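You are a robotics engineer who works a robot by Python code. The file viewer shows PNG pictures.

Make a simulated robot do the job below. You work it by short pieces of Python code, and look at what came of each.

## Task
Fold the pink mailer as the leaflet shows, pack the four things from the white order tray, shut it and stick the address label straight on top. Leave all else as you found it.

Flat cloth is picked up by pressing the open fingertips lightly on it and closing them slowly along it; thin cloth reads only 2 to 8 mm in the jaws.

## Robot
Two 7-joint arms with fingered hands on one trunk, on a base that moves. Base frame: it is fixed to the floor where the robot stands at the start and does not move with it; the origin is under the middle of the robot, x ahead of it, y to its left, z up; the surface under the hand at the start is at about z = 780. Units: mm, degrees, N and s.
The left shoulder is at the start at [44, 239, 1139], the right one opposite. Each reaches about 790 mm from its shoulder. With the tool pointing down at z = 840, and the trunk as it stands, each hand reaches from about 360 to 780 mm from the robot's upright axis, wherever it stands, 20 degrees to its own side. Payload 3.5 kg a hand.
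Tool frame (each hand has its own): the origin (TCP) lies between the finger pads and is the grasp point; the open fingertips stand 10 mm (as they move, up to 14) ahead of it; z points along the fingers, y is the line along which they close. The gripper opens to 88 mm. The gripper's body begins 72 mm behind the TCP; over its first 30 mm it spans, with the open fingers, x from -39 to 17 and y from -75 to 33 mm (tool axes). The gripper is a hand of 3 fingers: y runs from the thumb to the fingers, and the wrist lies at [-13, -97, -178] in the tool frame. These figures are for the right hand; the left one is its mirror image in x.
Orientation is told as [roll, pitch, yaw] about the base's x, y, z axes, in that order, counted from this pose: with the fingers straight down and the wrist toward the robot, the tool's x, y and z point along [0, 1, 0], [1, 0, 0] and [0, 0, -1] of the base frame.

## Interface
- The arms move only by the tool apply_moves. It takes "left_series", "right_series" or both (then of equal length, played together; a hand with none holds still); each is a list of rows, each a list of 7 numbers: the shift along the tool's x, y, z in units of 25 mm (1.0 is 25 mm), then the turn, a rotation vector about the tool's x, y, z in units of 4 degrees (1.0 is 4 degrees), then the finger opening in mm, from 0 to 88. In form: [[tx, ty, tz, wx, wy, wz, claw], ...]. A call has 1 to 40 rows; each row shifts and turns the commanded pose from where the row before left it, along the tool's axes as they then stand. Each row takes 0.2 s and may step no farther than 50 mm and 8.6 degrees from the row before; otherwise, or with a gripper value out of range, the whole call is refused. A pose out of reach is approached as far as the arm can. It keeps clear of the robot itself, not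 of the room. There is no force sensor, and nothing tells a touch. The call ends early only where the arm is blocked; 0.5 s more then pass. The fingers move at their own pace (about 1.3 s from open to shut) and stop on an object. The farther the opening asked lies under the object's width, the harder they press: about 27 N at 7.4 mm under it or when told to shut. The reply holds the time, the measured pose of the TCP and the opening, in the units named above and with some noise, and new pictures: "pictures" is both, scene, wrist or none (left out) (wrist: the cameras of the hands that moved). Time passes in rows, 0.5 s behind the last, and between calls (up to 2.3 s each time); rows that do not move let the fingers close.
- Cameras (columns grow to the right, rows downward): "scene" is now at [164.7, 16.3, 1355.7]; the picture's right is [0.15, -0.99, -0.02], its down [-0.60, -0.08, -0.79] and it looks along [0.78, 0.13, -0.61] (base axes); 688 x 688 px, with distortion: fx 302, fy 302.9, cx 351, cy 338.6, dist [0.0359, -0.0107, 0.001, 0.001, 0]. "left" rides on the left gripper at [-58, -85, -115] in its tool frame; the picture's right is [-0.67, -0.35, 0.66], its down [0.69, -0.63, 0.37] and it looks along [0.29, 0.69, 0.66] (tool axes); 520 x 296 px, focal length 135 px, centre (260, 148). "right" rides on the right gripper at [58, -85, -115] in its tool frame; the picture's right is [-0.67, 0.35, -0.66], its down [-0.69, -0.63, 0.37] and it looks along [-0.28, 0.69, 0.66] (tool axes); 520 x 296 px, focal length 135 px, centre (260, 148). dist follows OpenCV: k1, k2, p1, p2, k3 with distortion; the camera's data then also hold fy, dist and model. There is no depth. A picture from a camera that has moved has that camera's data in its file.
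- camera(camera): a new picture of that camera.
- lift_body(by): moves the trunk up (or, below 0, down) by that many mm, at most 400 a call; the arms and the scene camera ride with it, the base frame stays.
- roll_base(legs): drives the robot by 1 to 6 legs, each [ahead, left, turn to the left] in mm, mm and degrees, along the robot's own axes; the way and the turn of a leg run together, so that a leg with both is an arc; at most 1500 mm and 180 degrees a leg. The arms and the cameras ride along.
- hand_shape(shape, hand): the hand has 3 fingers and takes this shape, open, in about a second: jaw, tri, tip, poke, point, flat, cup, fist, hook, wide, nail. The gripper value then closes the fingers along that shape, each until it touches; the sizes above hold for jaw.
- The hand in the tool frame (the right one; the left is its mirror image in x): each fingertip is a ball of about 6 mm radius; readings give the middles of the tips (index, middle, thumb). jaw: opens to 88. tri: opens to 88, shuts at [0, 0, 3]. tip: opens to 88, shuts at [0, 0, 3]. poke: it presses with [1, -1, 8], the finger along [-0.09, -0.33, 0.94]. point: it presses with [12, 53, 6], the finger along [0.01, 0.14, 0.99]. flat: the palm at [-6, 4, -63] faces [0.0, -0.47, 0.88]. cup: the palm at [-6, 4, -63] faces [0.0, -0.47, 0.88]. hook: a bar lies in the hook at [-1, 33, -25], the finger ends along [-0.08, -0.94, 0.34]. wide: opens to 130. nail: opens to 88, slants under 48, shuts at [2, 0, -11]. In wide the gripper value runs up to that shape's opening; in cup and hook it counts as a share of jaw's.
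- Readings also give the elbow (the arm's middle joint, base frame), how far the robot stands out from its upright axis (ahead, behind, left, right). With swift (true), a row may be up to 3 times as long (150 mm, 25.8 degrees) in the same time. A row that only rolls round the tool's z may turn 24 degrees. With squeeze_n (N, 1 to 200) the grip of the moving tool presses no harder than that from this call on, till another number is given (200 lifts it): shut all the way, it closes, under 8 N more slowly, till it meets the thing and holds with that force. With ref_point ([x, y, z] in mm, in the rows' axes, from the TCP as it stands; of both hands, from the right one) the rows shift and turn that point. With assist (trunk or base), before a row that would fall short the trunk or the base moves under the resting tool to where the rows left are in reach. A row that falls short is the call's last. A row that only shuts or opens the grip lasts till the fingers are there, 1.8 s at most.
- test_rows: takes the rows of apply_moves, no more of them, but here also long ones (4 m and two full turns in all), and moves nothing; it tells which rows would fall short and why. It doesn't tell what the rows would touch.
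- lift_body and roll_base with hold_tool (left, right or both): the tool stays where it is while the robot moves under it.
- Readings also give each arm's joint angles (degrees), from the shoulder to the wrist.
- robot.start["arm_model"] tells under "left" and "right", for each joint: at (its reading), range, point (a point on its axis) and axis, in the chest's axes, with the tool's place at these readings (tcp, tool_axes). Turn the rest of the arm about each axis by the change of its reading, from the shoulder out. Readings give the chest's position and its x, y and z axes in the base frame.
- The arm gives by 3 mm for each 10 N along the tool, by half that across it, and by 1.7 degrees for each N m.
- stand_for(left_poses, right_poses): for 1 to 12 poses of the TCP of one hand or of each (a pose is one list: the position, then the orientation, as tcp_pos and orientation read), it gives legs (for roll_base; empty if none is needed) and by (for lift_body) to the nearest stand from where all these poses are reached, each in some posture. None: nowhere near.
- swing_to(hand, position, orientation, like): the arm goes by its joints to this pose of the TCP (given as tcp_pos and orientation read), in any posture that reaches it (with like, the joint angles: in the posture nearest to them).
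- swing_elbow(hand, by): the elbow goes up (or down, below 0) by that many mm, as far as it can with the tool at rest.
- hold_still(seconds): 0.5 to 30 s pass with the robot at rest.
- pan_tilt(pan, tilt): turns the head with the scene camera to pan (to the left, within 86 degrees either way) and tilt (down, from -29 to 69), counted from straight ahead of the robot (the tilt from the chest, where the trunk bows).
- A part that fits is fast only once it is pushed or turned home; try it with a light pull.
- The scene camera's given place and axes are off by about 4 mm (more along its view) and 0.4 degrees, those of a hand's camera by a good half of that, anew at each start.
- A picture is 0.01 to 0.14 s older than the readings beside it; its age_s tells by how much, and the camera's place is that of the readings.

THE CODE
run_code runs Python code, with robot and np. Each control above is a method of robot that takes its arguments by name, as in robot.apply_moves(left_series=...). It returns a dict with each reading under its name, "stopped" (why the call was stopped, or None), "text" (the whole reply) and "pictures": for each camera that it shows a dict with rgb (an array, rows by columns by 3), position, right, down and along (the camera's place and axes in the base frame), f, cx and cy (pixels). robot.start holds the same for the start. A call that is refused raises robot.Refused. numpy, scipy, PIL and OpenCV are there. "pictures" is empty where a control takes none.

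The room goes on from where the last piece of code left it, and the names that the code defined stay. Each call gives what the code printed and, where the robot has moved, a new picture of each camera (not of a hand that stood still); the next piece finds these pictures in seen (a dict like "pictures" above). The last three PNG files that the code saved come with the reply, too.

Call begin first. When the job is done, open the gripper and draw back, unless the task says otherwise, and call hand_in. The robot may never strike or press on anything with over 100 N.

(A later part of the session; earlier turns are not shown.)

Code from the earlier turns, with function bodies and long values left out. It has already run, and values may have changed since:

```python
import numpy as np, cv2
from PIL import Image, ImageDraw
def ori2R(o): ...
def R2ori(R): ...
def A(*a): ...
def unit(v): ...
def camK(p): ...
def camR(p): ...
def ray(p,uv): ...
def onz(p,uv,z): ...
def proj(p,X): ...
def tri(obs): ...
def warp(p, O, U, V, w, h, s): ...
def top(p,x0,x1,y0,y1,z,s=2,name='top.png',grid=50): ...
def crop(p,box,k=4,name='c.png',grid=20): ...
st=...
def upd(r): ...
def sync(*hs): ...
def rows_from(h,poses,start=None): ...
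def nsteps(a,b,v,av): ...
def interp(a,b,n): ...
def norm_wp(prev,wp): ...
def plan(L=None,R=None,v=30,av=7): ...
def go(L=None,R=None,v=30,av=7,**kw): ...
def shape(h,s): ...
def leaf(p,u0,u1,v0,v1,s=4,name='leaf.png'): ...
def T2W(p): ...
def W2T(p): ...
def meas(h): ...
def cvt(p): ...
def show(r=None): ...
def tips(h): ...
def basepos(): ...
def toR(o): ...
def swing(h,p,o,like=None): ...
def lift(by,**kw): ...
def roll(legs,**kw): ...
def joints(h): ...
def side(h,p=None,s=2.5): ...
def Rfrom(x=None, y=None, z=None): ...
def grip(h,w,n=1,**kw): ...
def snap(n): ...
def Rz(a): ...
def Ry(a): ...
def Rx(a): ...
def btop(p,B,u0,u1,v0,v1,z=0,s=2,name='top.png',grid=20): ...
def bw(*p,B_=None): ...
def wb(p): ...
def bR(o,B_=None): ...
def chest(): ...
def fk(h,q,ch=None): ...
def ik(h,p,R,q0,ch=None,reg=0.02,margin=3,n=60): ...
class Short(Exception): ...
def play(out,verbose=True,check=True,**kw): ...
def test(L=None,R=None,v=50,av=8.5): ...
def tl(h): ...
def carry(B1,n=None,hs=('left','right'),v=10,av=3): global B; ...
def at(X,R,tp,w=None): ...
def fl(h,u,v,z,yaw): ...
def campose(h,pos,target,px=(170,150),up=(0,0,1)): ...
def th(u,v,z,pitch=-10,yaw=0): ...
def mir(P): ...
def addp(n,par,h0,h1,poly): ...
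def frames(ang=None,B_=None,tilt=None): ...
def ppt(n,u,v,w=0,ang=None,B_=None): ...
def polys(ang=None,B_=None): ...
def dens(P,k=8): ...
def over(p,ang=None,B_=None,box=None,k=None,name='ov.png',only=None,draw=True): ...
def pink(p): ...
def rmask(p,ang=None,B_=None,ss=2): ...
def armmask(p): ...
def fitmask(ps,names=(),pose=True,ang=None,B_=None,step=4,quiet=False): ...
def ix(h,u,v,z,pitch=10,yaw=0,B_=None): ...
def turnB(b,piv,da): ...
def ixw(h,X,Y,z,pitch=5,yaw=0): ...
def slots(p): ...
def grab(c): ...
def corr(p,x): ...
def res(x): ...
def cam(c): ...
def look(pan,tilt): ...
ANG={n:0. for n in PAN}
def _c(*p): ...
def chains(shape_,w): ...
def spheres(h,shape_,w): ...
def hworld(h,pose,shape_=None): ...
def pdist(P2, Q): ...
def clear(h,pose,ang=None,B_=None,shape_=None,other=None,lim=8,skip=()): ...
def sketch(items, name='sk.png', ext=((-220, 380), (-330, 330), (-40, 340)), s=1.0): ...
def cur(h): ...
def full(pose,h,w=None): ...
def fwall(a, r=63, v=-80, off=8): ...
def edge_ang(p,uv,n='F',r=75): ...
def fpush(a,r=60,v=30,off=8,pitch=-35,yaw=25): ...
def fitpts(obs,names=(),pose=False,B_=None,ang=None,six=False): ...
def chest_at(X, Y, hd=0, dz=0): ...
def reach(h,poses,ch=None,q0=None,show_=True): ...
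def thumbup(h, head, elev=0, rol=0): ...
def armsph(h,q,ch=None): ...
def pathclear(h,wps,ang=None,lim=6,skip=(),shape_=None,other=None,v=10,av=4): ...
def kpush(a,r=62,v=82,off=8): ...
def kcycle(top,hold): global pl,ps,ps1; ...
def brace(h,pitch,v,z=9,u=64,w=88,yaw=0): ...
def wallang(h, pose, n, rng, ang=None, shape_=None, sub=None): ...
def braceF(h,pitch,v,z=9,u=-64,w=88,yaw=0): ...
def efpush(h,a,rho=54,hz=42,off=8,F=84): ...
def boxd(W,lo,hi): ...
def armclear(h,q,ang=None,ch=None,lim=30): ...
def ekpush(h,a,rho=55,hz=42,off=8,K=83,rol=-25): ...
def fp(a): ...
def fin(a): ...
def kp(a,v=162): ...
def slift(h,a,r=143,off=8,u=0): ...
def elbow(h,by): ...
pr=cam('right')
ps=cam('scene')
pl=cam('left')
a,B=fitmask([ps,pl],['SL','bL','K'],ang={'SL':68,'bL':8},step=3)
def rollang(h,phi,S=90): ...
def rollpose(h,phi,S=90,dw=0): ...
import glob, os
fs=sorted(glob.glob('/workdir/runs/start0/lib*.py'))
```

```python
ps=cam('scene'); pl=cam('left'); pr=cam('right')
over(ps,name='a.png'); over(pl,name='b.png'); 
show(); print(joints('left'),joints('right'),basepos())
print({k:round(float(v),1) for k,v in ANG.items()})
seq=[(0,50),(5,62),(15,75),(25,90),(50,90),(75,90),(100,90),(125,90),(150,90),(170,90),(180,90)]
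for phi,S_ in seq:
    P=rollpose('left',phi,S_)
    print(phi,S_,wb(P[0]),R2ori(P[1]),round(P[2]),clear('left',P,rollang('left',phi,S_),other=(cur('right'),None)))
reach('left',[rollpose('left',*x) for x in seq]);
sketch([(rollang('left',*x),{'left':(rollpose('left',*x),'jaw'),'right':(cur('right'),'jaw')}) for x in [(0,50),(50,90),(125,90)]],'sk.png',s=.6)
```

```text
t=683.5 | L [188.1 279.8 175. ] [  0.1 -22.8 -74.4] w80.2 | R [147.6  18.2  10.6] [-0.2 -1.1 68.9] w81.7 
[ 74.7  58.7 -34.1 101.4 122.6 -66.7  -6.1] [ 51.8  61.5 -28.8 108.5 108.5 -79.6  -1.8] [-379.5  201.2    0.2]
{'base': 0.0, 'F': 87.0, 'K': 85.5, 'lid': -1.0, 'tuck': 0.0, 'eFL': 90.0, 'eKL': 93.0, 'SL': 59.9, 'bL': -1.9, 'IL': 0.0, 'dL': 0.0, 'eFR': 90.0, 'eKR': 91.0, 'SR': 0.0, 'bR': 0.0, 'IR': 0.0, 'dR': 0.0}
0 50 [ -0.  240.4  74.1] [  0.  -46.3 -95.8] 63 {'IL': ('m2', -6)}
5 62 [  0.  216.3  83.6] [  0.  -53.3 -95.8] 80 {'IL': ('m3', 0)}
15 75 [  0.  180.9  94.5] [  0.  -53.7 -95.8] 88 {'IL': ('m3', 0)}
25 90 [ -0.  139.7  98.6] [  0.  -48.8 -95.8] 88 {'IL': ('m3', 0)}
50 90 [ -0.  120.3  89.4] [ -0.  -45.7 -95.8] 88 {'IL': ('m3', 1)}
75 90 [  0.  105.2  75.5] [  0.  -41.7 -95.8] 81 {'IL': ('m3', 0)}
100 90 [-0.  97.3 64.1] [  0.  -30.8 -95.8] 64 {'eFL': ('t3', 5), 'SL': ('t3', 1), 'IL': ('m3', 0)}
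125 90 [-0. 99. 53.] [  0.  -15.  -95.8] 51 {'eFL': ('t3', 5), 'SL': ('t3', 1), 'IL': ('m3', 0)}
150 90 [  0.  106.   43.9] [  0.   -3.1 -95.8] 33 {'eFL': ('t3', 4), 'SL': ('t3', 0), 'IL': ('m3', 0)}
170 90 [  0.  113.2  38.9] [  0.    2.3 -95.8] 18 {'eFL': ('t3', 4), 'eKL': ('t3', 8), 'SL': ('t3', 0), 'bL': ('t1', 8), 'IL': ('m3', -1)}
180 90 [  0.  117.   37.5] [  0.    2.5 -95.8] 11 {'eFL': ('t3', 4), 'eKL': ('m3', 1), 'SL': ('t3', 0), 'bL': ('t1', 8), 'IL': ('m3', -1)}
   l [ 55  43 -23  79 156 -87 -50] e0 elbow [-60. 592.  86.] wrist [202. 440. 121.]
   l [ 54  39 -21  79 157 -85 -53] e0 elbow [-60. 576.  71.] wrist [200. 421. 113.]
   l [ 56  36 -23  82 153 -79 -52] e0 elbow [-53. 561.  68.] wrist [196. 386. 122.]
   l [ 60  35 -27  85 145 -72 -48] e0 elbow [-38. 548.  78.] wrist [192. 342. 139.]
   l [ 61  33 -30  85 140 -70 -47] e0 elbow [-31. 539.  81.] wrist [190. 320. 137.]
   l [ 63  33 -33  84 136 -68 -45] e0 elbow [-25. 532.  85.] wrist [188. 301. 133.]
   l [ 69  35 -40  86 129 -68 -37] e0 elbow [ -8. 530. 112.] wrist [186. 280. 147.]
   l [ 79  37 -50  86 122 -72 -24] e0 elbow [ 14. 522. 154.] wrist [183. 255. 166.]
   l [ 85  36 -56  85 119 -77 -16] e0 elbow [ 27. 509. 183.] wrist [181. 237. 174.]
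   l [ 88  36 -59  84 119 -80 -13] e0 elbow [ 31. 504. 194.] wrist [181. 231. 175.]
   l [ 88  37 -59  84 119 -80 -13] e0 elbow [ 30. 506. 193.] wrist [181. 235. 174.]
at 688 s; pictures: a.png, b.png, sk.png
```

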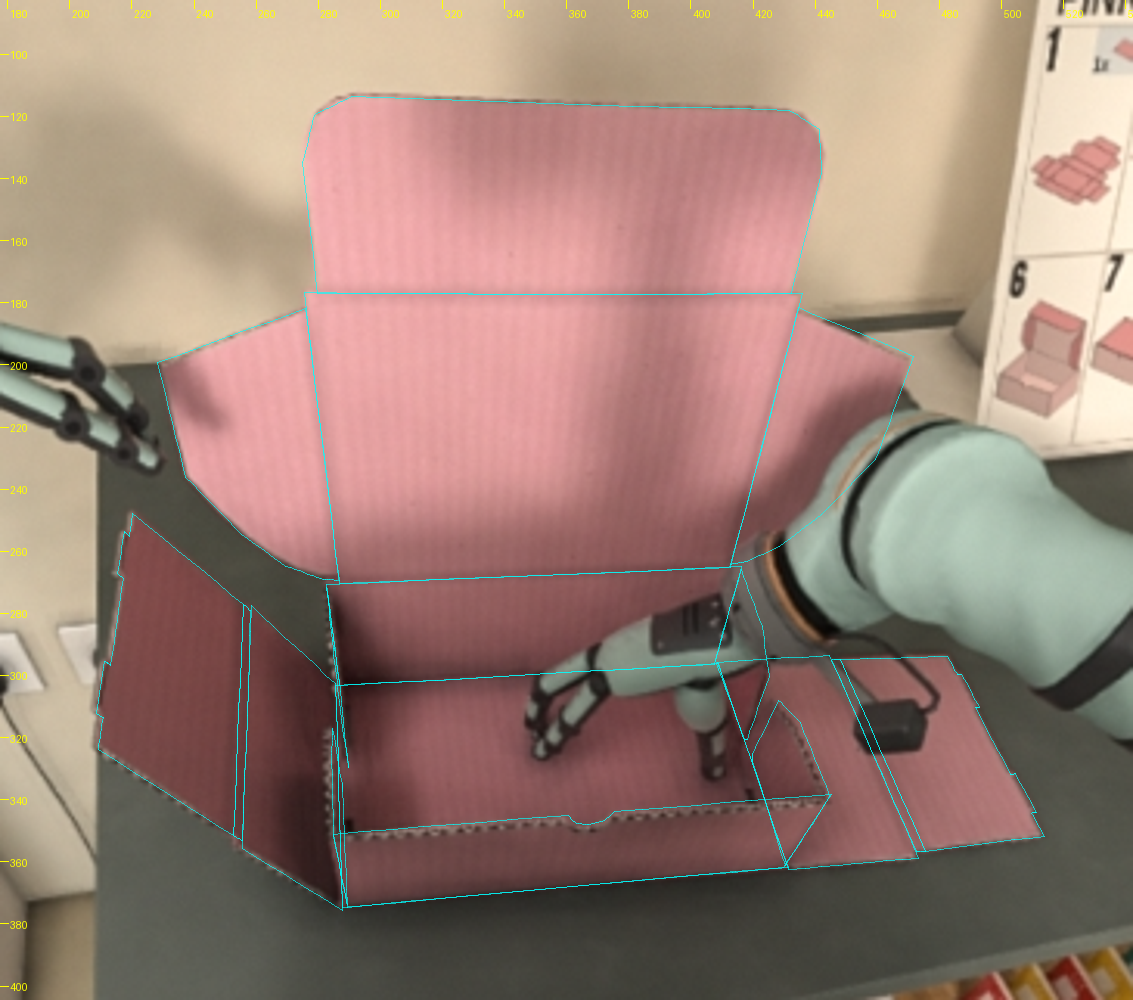

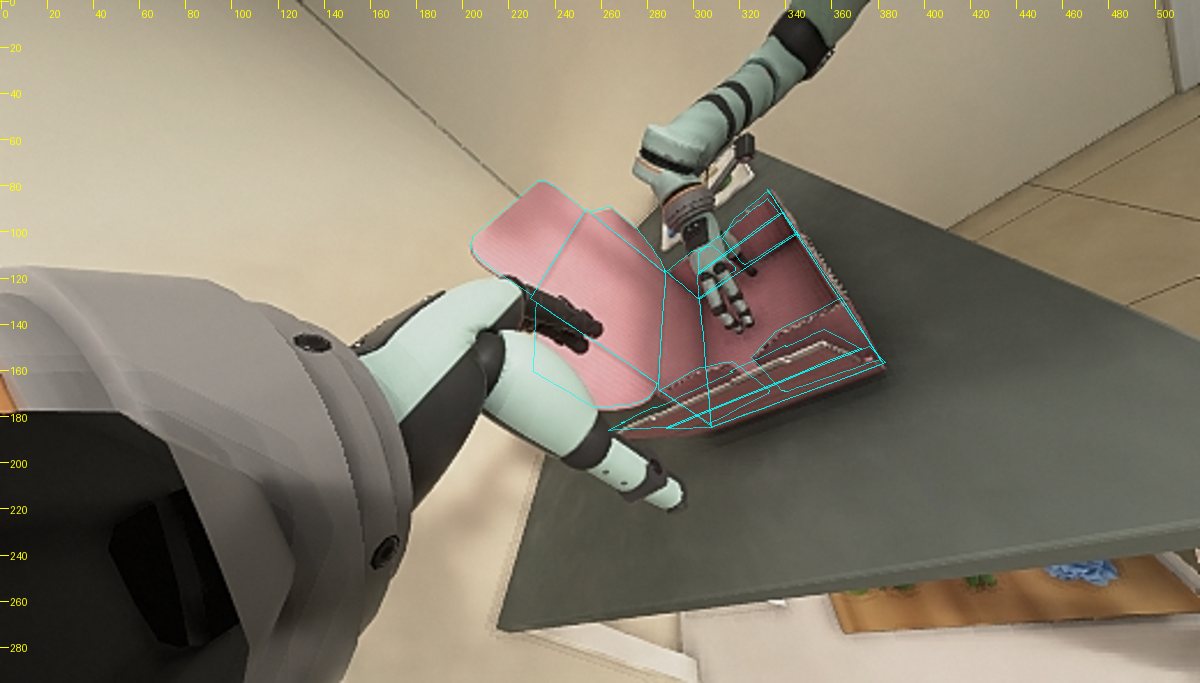

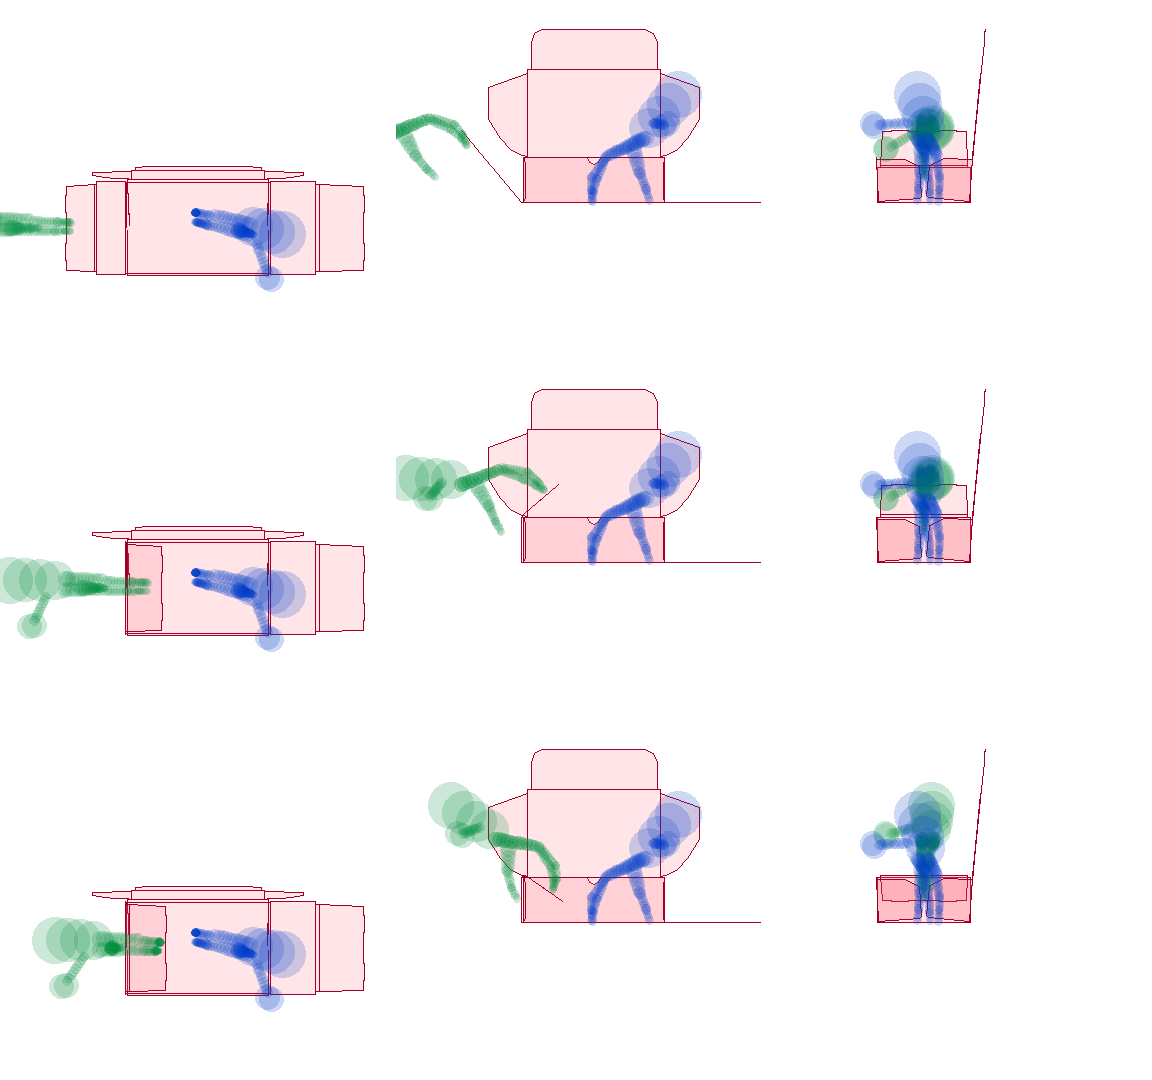

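```python
P0=rollpose('left',0,50); P0=(P0[0],P0[1],88)
P1=rollpose('left',0,62); P1=(P1[0]+bw(0,12,0)-bw(0,0,0),P1[1],88)
Pa=(P1[0]+bw(0,35,25)-bw(0,0,0),P1[1],88)
print(pathclear('left',[Pa,P1],lim=10))
test(L=[Pa,P1])
go(L=[Pa,P1],v=20,av=5)
pl=cam('left'); over(pl,name='b.png'); over(cam('scene'),name='a.png');
```

```text
{'IL': ('14/15', ('m3', -1))}
['every row is in reach']
t=693.1 | L [175.  293.8  82.4] [  0.1 -52.3 -95.8] w81.1 | R [147.6  18.1  10.8] [-0.2 -1.1 68.9] w81.3 
   err left [0.7 1.2 0. ] [ 0.2 -0.1  0. ] q [ 52  34 -11  79 152 -94 -44]
at 695 s; pictures: scene, left, b.png, a.png
```

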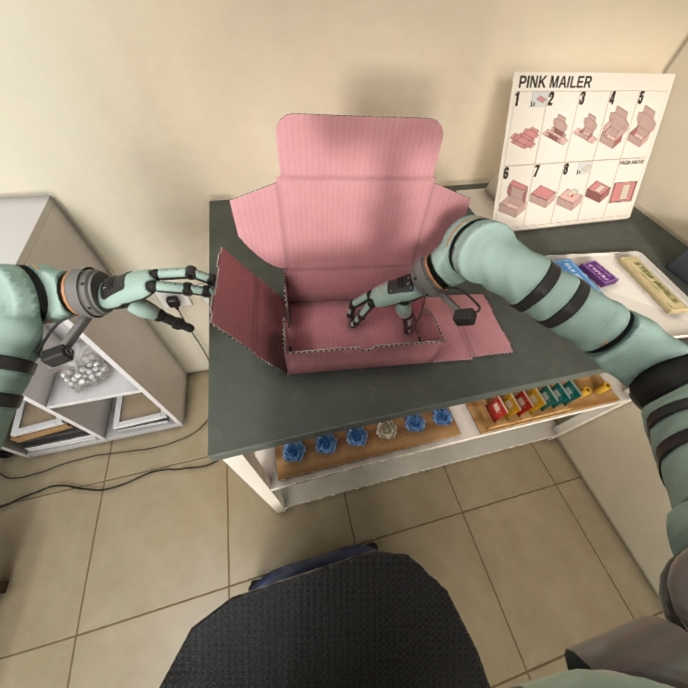

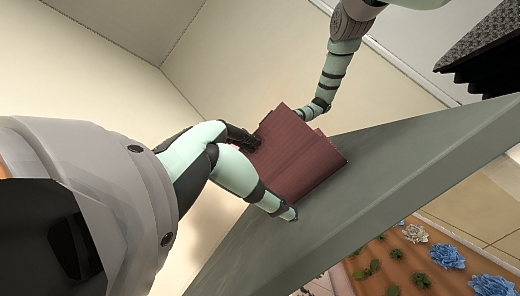

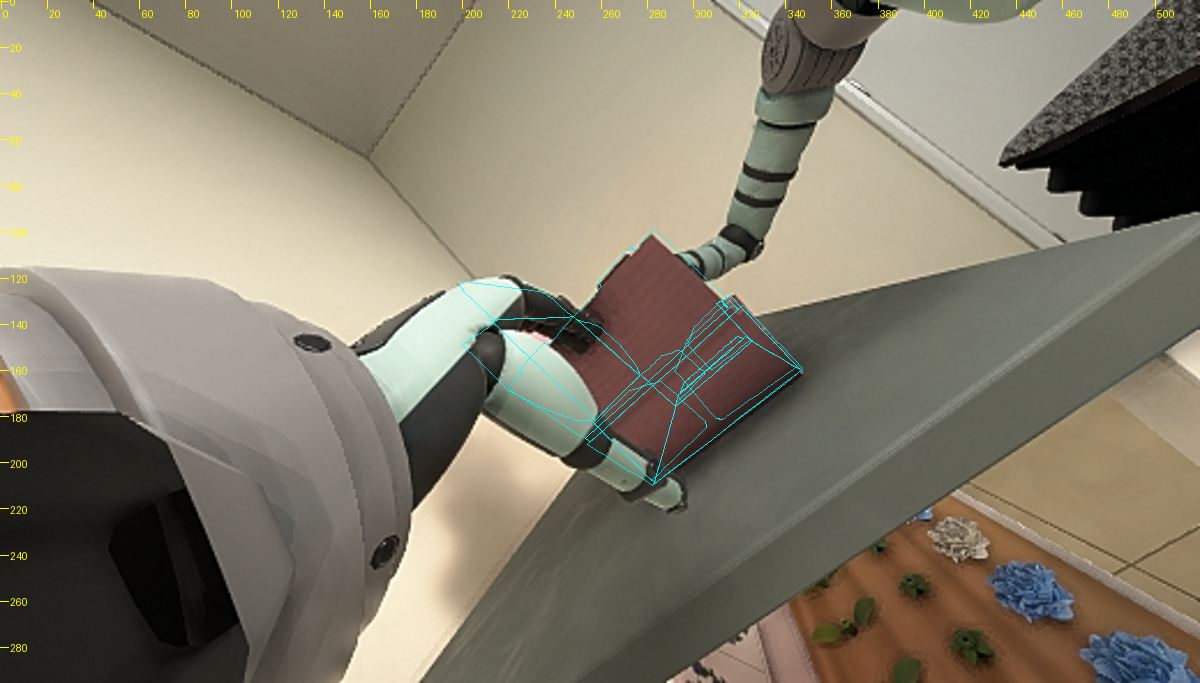

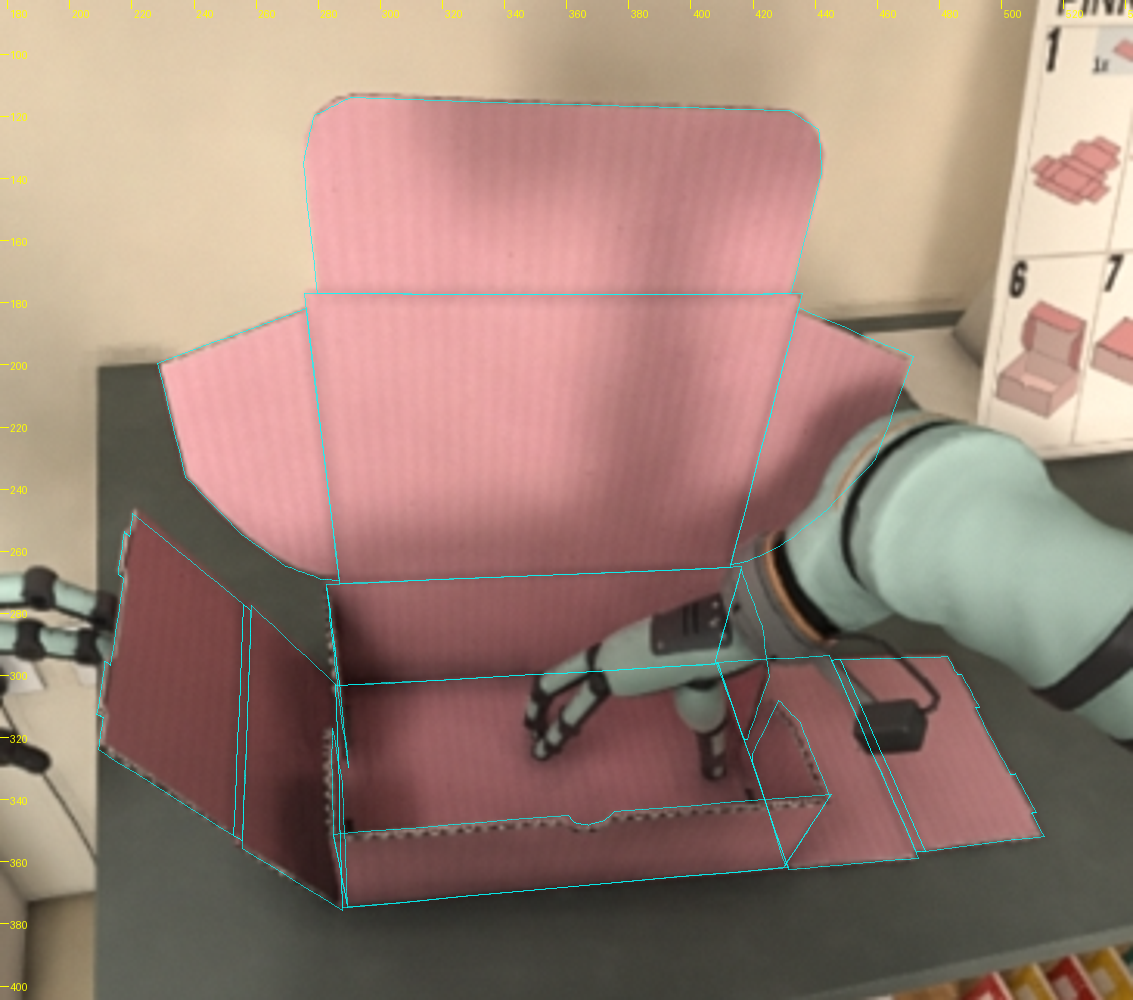

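```python
def rp(h,phi,S=90,w=None,dw=0):
    P=rollpose(h,phi,S,dw); return (P[0],P[1],w if w is not None else min(88,P[2]))
wps=[rp('left',0,66,88),rp('left',0,75,88),rp('left',5,84,88),rp('left',15,90,88),rp('left',28,90,88),rp('left',40,90,88)]
go(L=wps,v=8,av=4)
ps=cam('scene'); pl=cam('left')
a=rollang('left',40,90)
over(pl,a,name='b.png'); over(ps,a,name='a.png');
```

```text
t=701.0 | L [164.3 191.2  95.4] [  0.3 -47.1 -95.9] w81.1 | R [147.6  18.3  10.3] [-0.2 -1.  69. ] w78.2 
   err left [0.6 2.6 1.2] [-0.2 -0.2  0.1] q [ 58  26 -18  85 134 -80 -39]
at 702 s; pictures: scene, left, b.png, a.png
```

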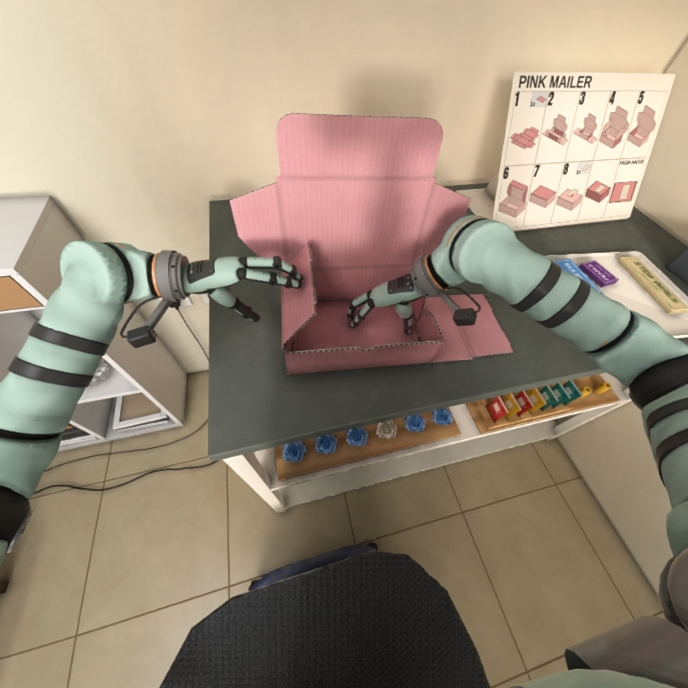

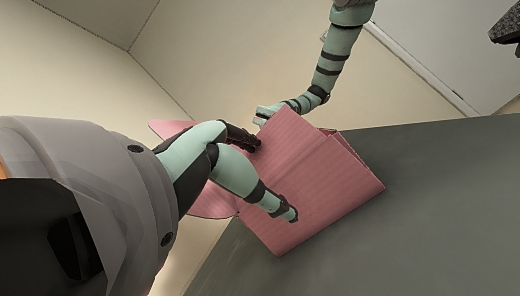

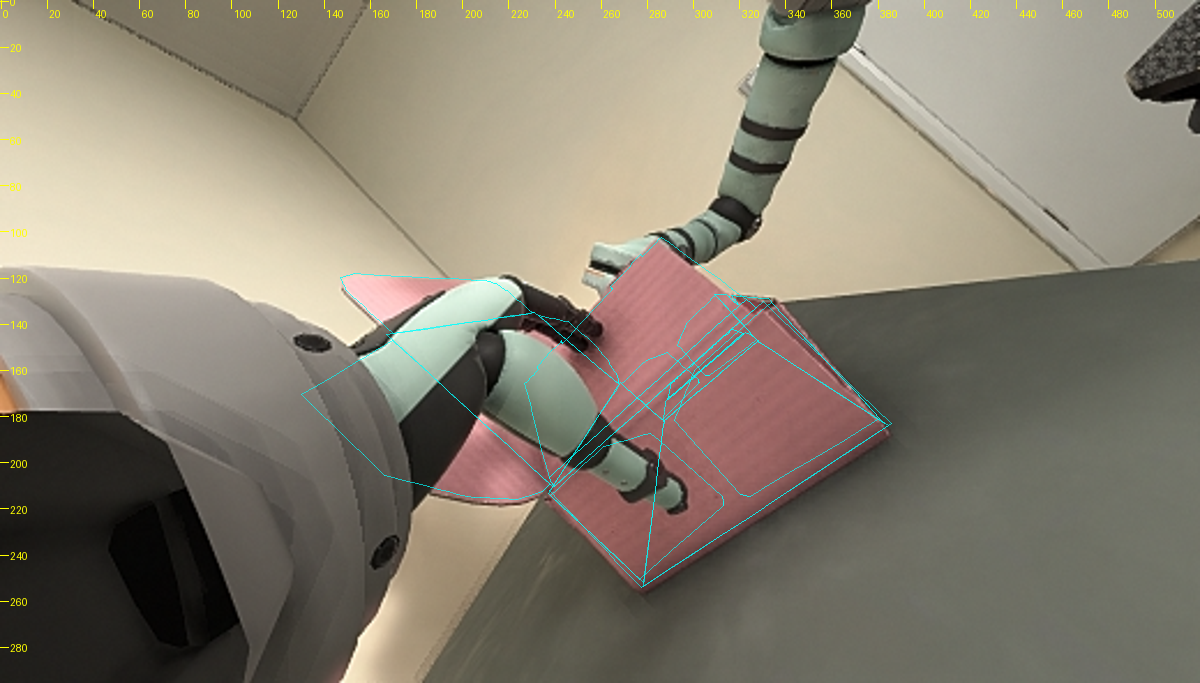

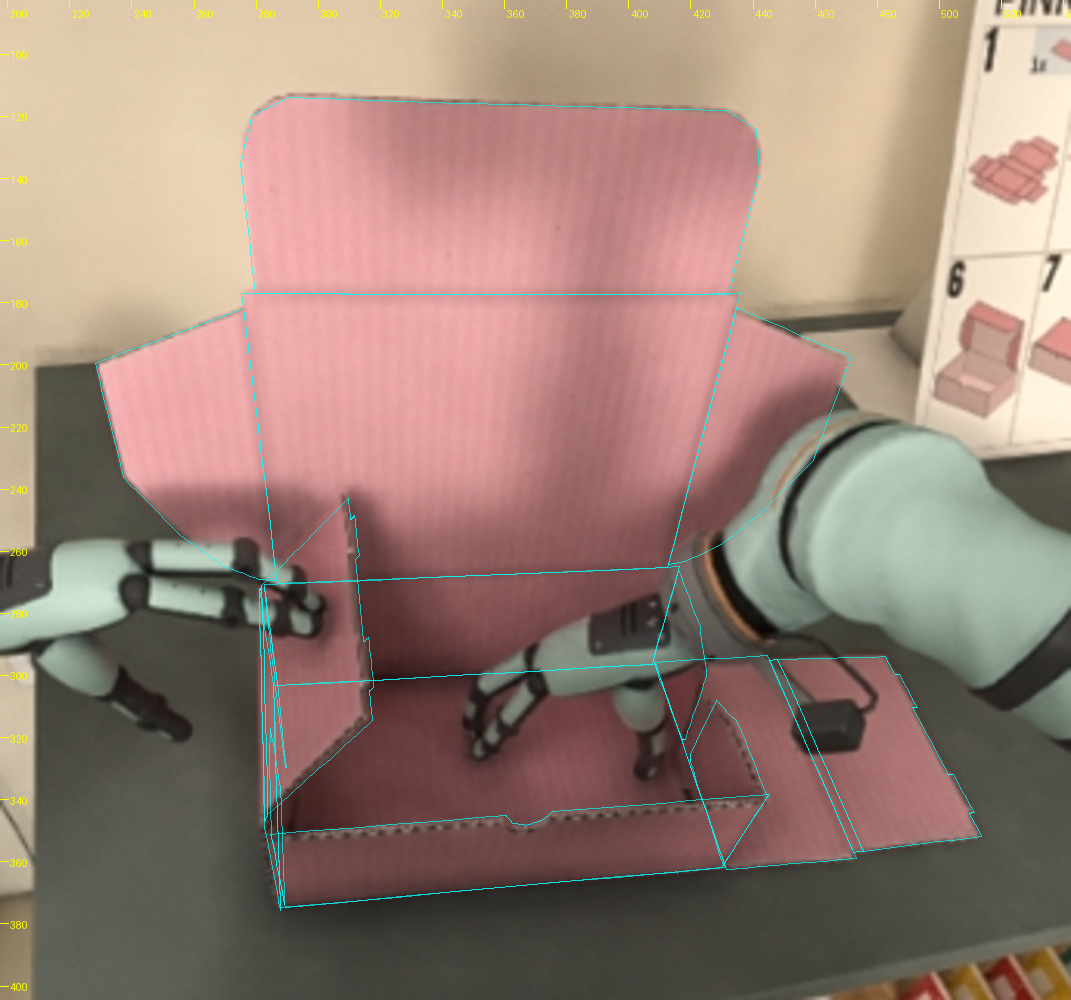

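```python
print(tl('left'))
wps=[rp('left',x) for x in (50,60,70,78,85,92,100)]
print([round(w[2],1) for w in wps])
go(L=wps,v=12,av=6)
print(tl('left'), wb(tips('left')))
ps=cam('scene'); pl=cam('left')
a=rollang('left',100,90)
over(pl,a,name='b.png'); over(ps,a,name='a.png');
```

```text
l z95.4 tips [[-4.3, 49.1, 1.5], [9.3, 49.8, 4.2], [0.4, -49.8, 1.2]] tz [130.3 129.1  58.1]
[88, 88, np.float64(85.4), np.float64(78.0), np.float64(70.8), np.float64(67.9), np.float64(64.3)]
t=706.5 | L [160.7 158.1  65.7] [ -0.1 -30.9 -95.8] w75.9 | R [148.7  16.7  10.7] [-0.3 -1.4 68.8] w80.1 
   err left [ 0.  -0.6  1.6] [-0.1  0.1 -0.1] q [ 64  27 -28  86 122 -79 -29]
l z65.7 tips [[-5.3, 36.0, 6.1], [8.6, 44.2, 3.6], [0.3, -35.3, 3.7]] tz [79.  85.3 44.4] [[ -5.2  62.7  79. ]
 [  8.7  56.9  85.3]
 [  0.4 125.1  44.4]]
at 708 s; pictures: scene, left, b.png, a.png
```

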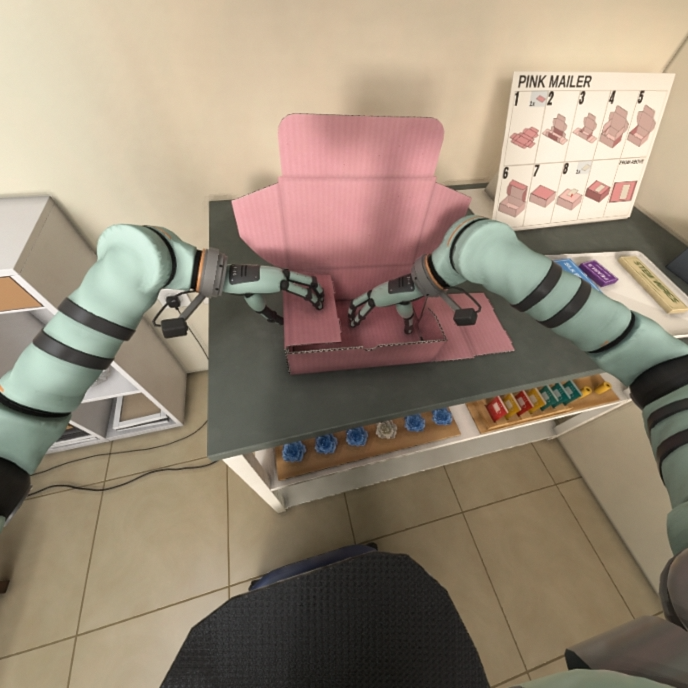

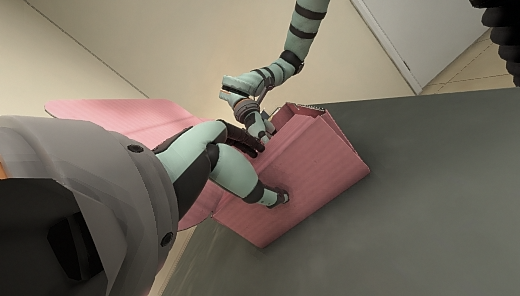

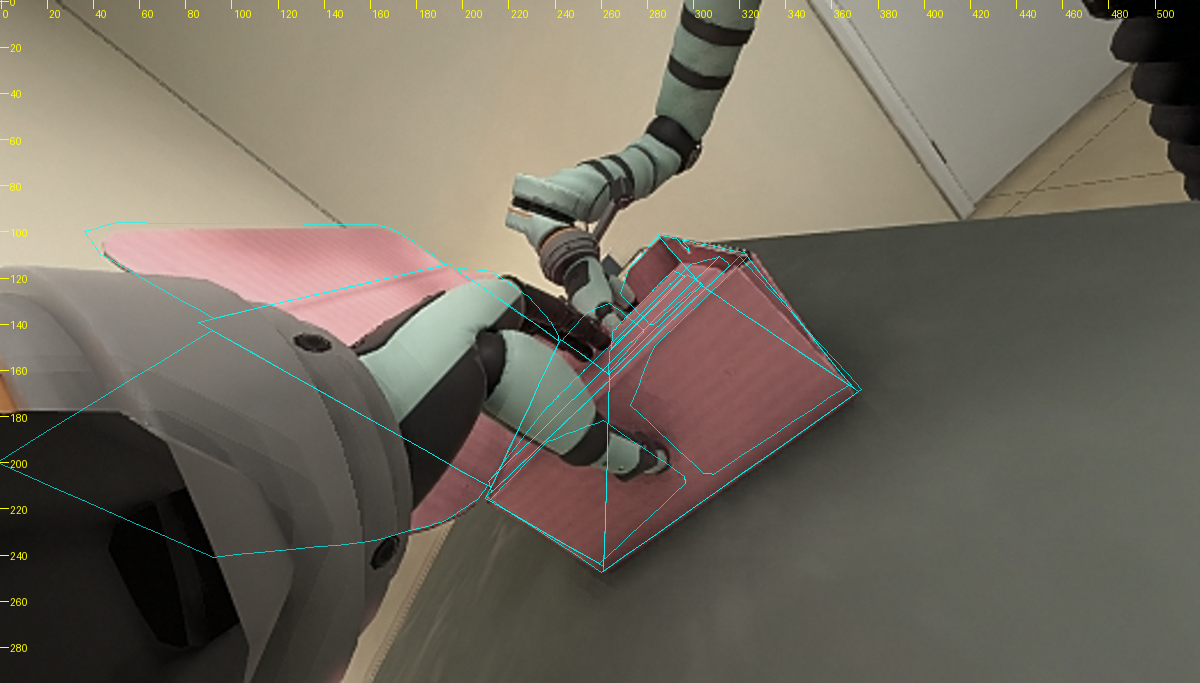

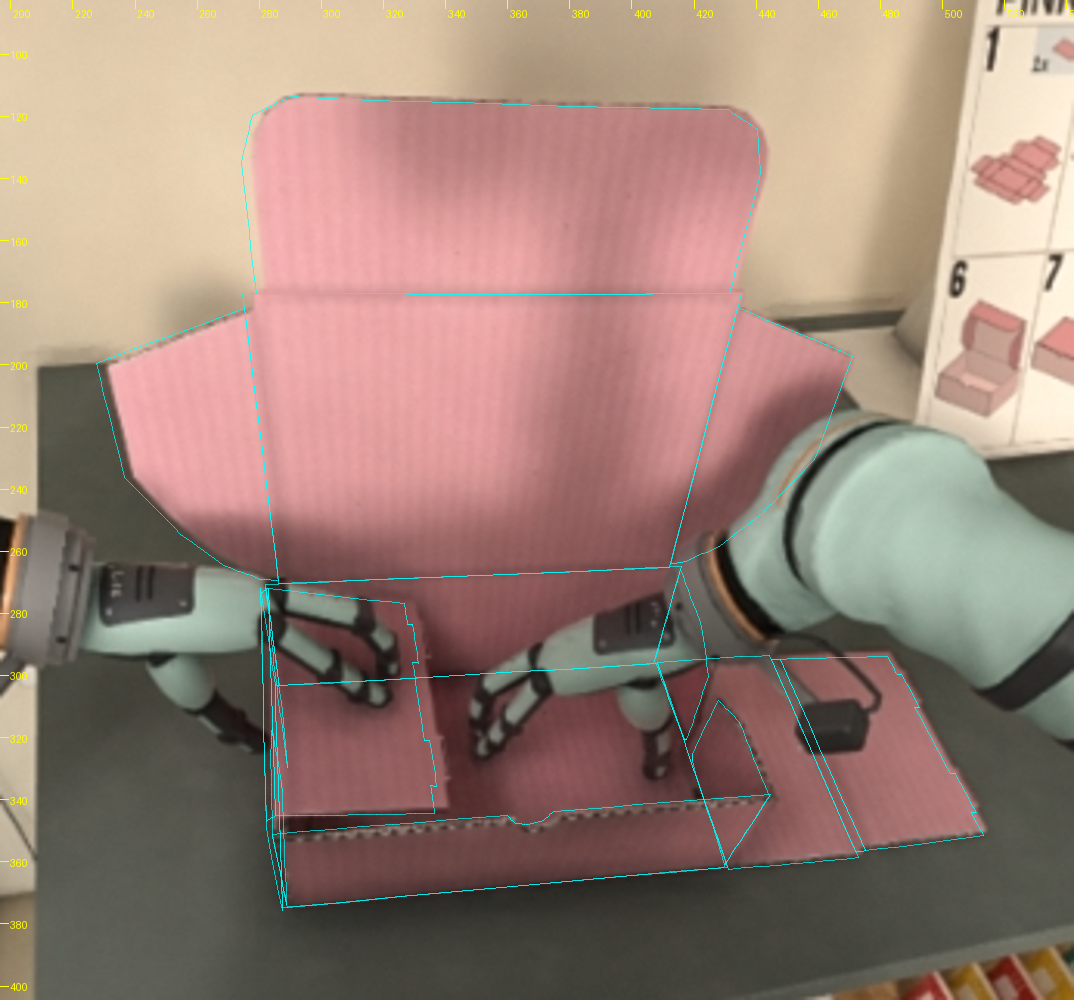

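```python
a=rollang('left',95,90)
a2,B2=fitmask([ps],('K','F'),ang=a)
upd(robot.hold_still(seconds=0.5)); show(); print(tl('left'), wb(tips('left')))
ps=cam('scene')
over(ps,a2,B2,box=(240,240,400,390),name='a.png');
```

```text
fit B [152.5  58.5  -5.6] {'K': np.float64(85.8), 'F': np.float64(91.3)} cost 5672
t=710.4 | L [161.  158.4  65.8] [ -0.1 -30.9 -95.8] w57.0 | R [146.8  16.6  11.3] [-0.2 -1.1 68.9] w76.9 
l z65.8 tips [[-4.8, 34.5, 3.5], [8.0, 36.6, 3.7], [-0.3, -33.6, 3.3]] tz [80.5 81.4 45.7] [[ -4.5  65.7  80.5]
 [  8.3  63.8  81.4]
 [  0.  124.2  45.7]]
at 711 s; pictures: scene, right, a.png
```

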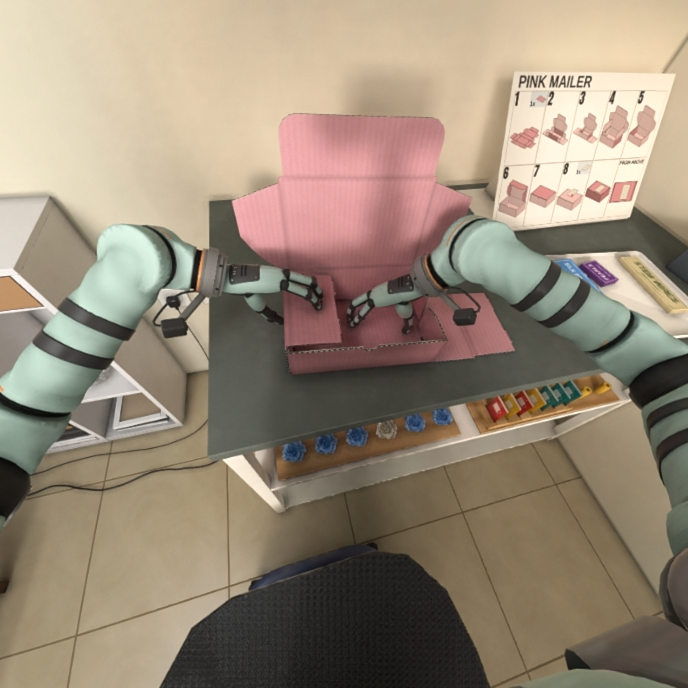

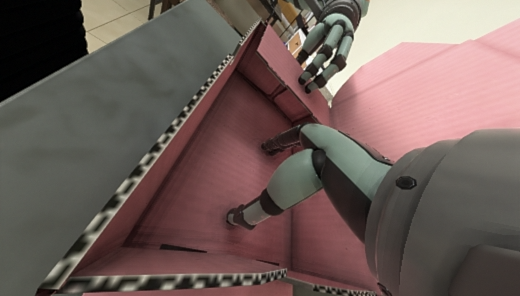

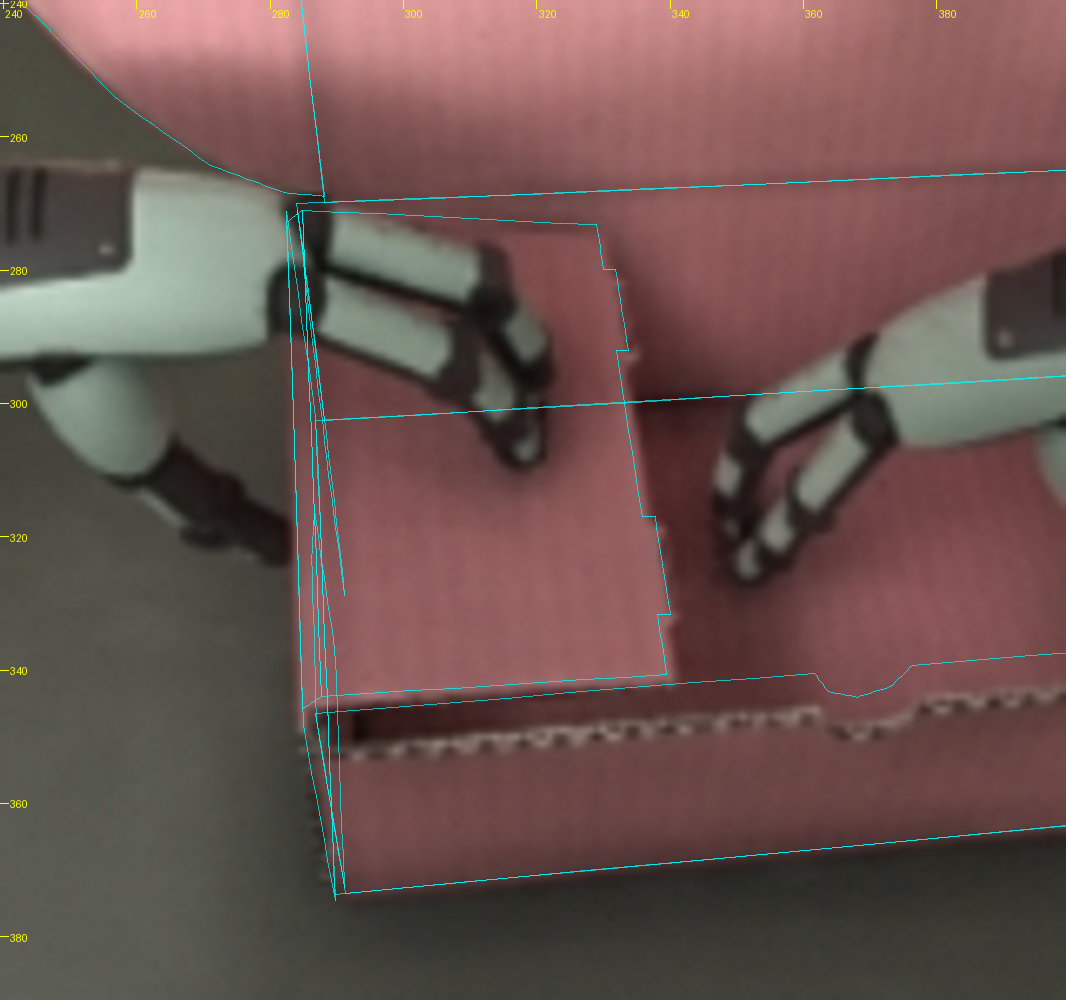

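```python
B=A(152,58.7,-5.7); ANG['F']=85
def rollseq(h,phis,pause=1,**kw):
    out=[]; prev=cur(h)
    for x in phis:
        P=rp(h,x,**kw); out+= [P]+[P]*pause
    return play({h:out})
rollseq('left',(110,120,128,135,142,150),pause=2)
upd(robot.hold_still(seconds=0.5))
print(tl('left'), wb(tips('left')), st.w)
ps=cam('scene'); pr=cam('right')
a=rollang('left',150,90)
over(pr,a,name='b.png',box=(180,0,420,140)); over(ps,a,box=(240,240,400,390),name='a.png');
```

```text
t=716.8 | L [163.4 165.2  44.6] [  0.3  -3.3 -95.6] w29.9 | R [147.9  18.8  12. ] [-0.2 -1.2 68.9] w77.6 
   err left [0.9 1.  0.7] [-0.2 -0.3  0.2] q [ 79  30 -44  85 113 -89 -10]
l z43.4 tips [[-4.9, 23.6, 2.2], [9.2, 23.3, 3.6], [-0.5, -22.0, 1.9]] tz [42.6 41.2 40.2] [[ -3.6  83.4  42.6]
 [ 10.5  83.6  41.2]
 [  0.7 128.9  40.2]] {'left': np.float64(33.43524064008702), 'right': np.float64(88.0)}
at 719 s; pictures: scene, left, b.png, a.png
```

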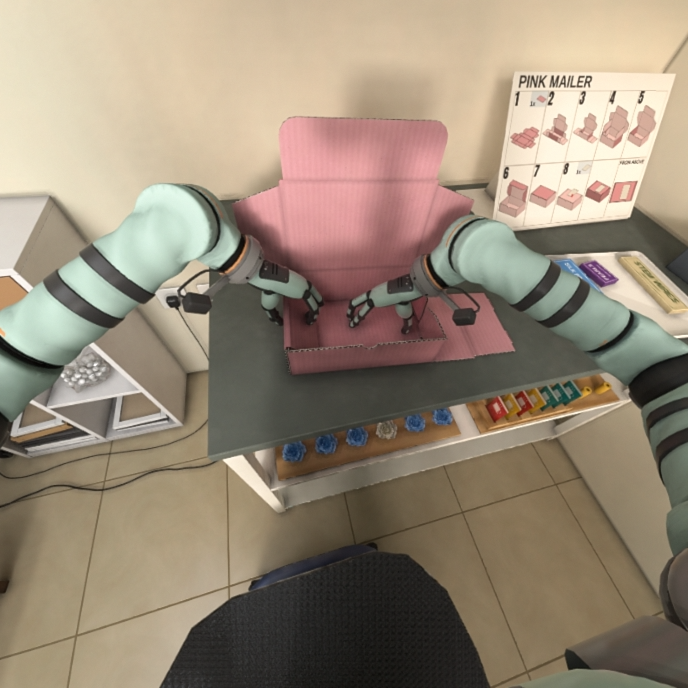

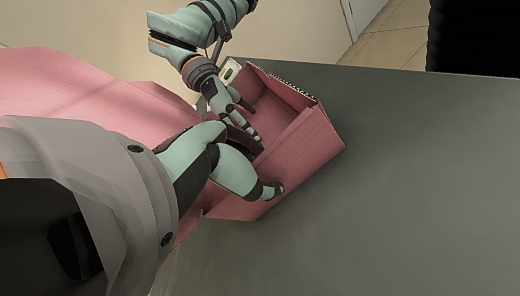

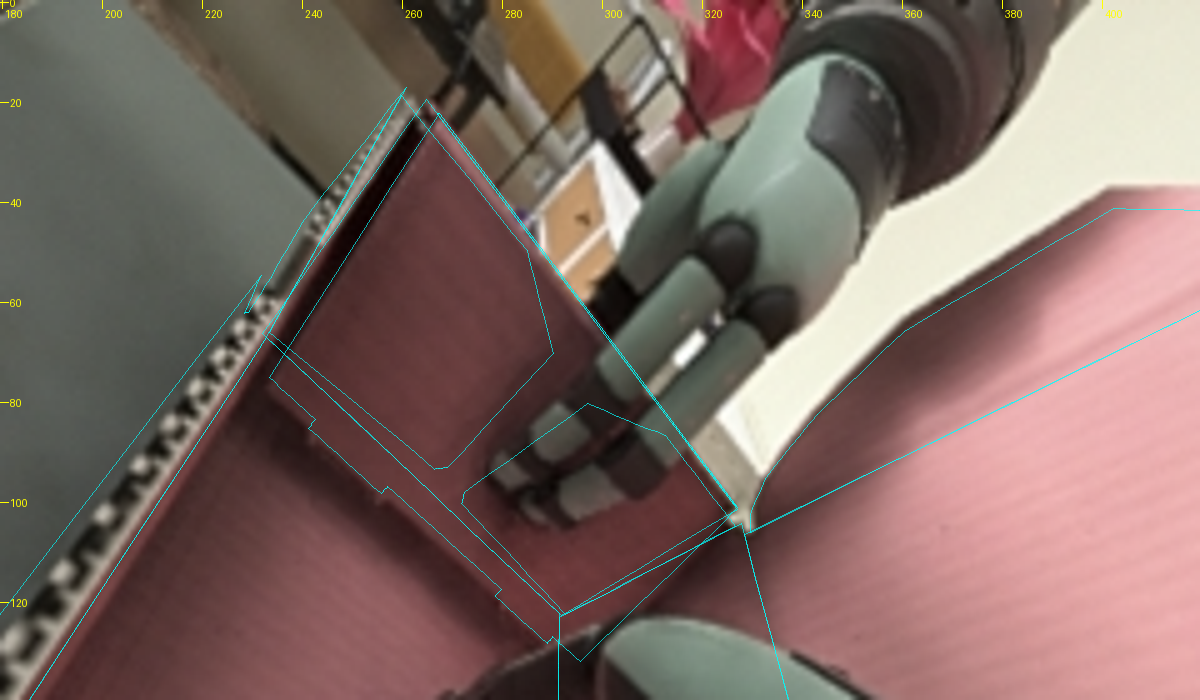

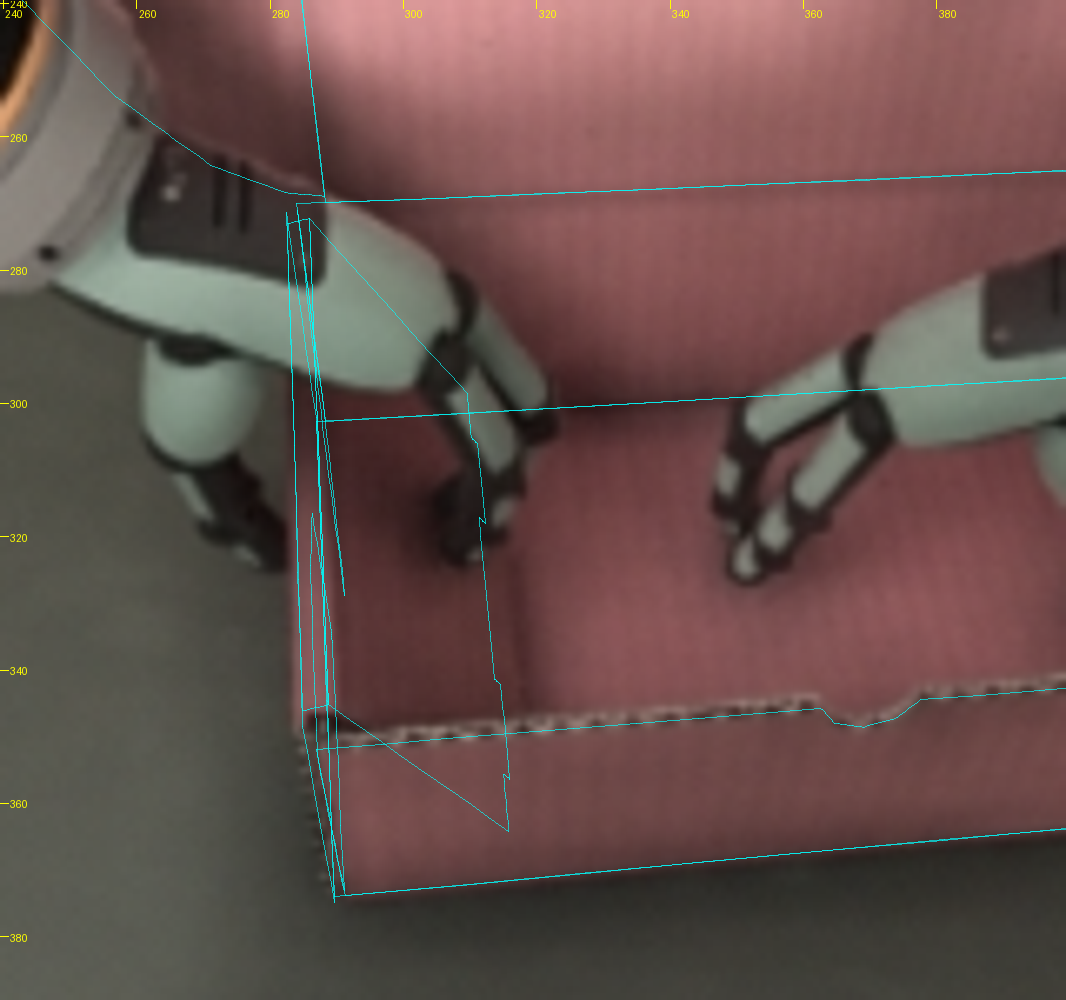

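```python
rollseq('left',(157,164,171,178),pause=2)
upd(robot.hold_still(seconds=0.5))
print(tl('left'), wb(tips('left')), st.w)
ps=cam('scene'); pr=cam('right')
a=rollang('left',178,90)
over(pr,a,name='b.png',box=(200,0,380,140),draw=False); over(ps,a,box=(240,240,400,390),name='a.png',draw=False);
```

```text
t=724.1 | L [163.  172.2  40.6] [ -0.2   2.3 -95.6] w20.0 | R [147.9  18.3  11.8] [-0.1 -1.  69.1] w76.7 
   err left [-0.5 -2.2  2.9] [-0.4  0.2  0.2] q [ 81  30 -47  84 114 -92  -7]
l z40.9 tips [[-0.5, 15.9, 1.8], [10.8, 16.7, 3.4], [1.5, -11.3, 1.1]] tz [38.5 36.8 40.2] [[ -1.   99.6  38.5]
 [ 10.3  98.8  36.8]
 [  1.1 126.7  40.2]] {'left': np.float64(12.26632613014538), 'right': np.float64(88.0)}
at 726 s; pictures: scene, left, b.png, a.png
```

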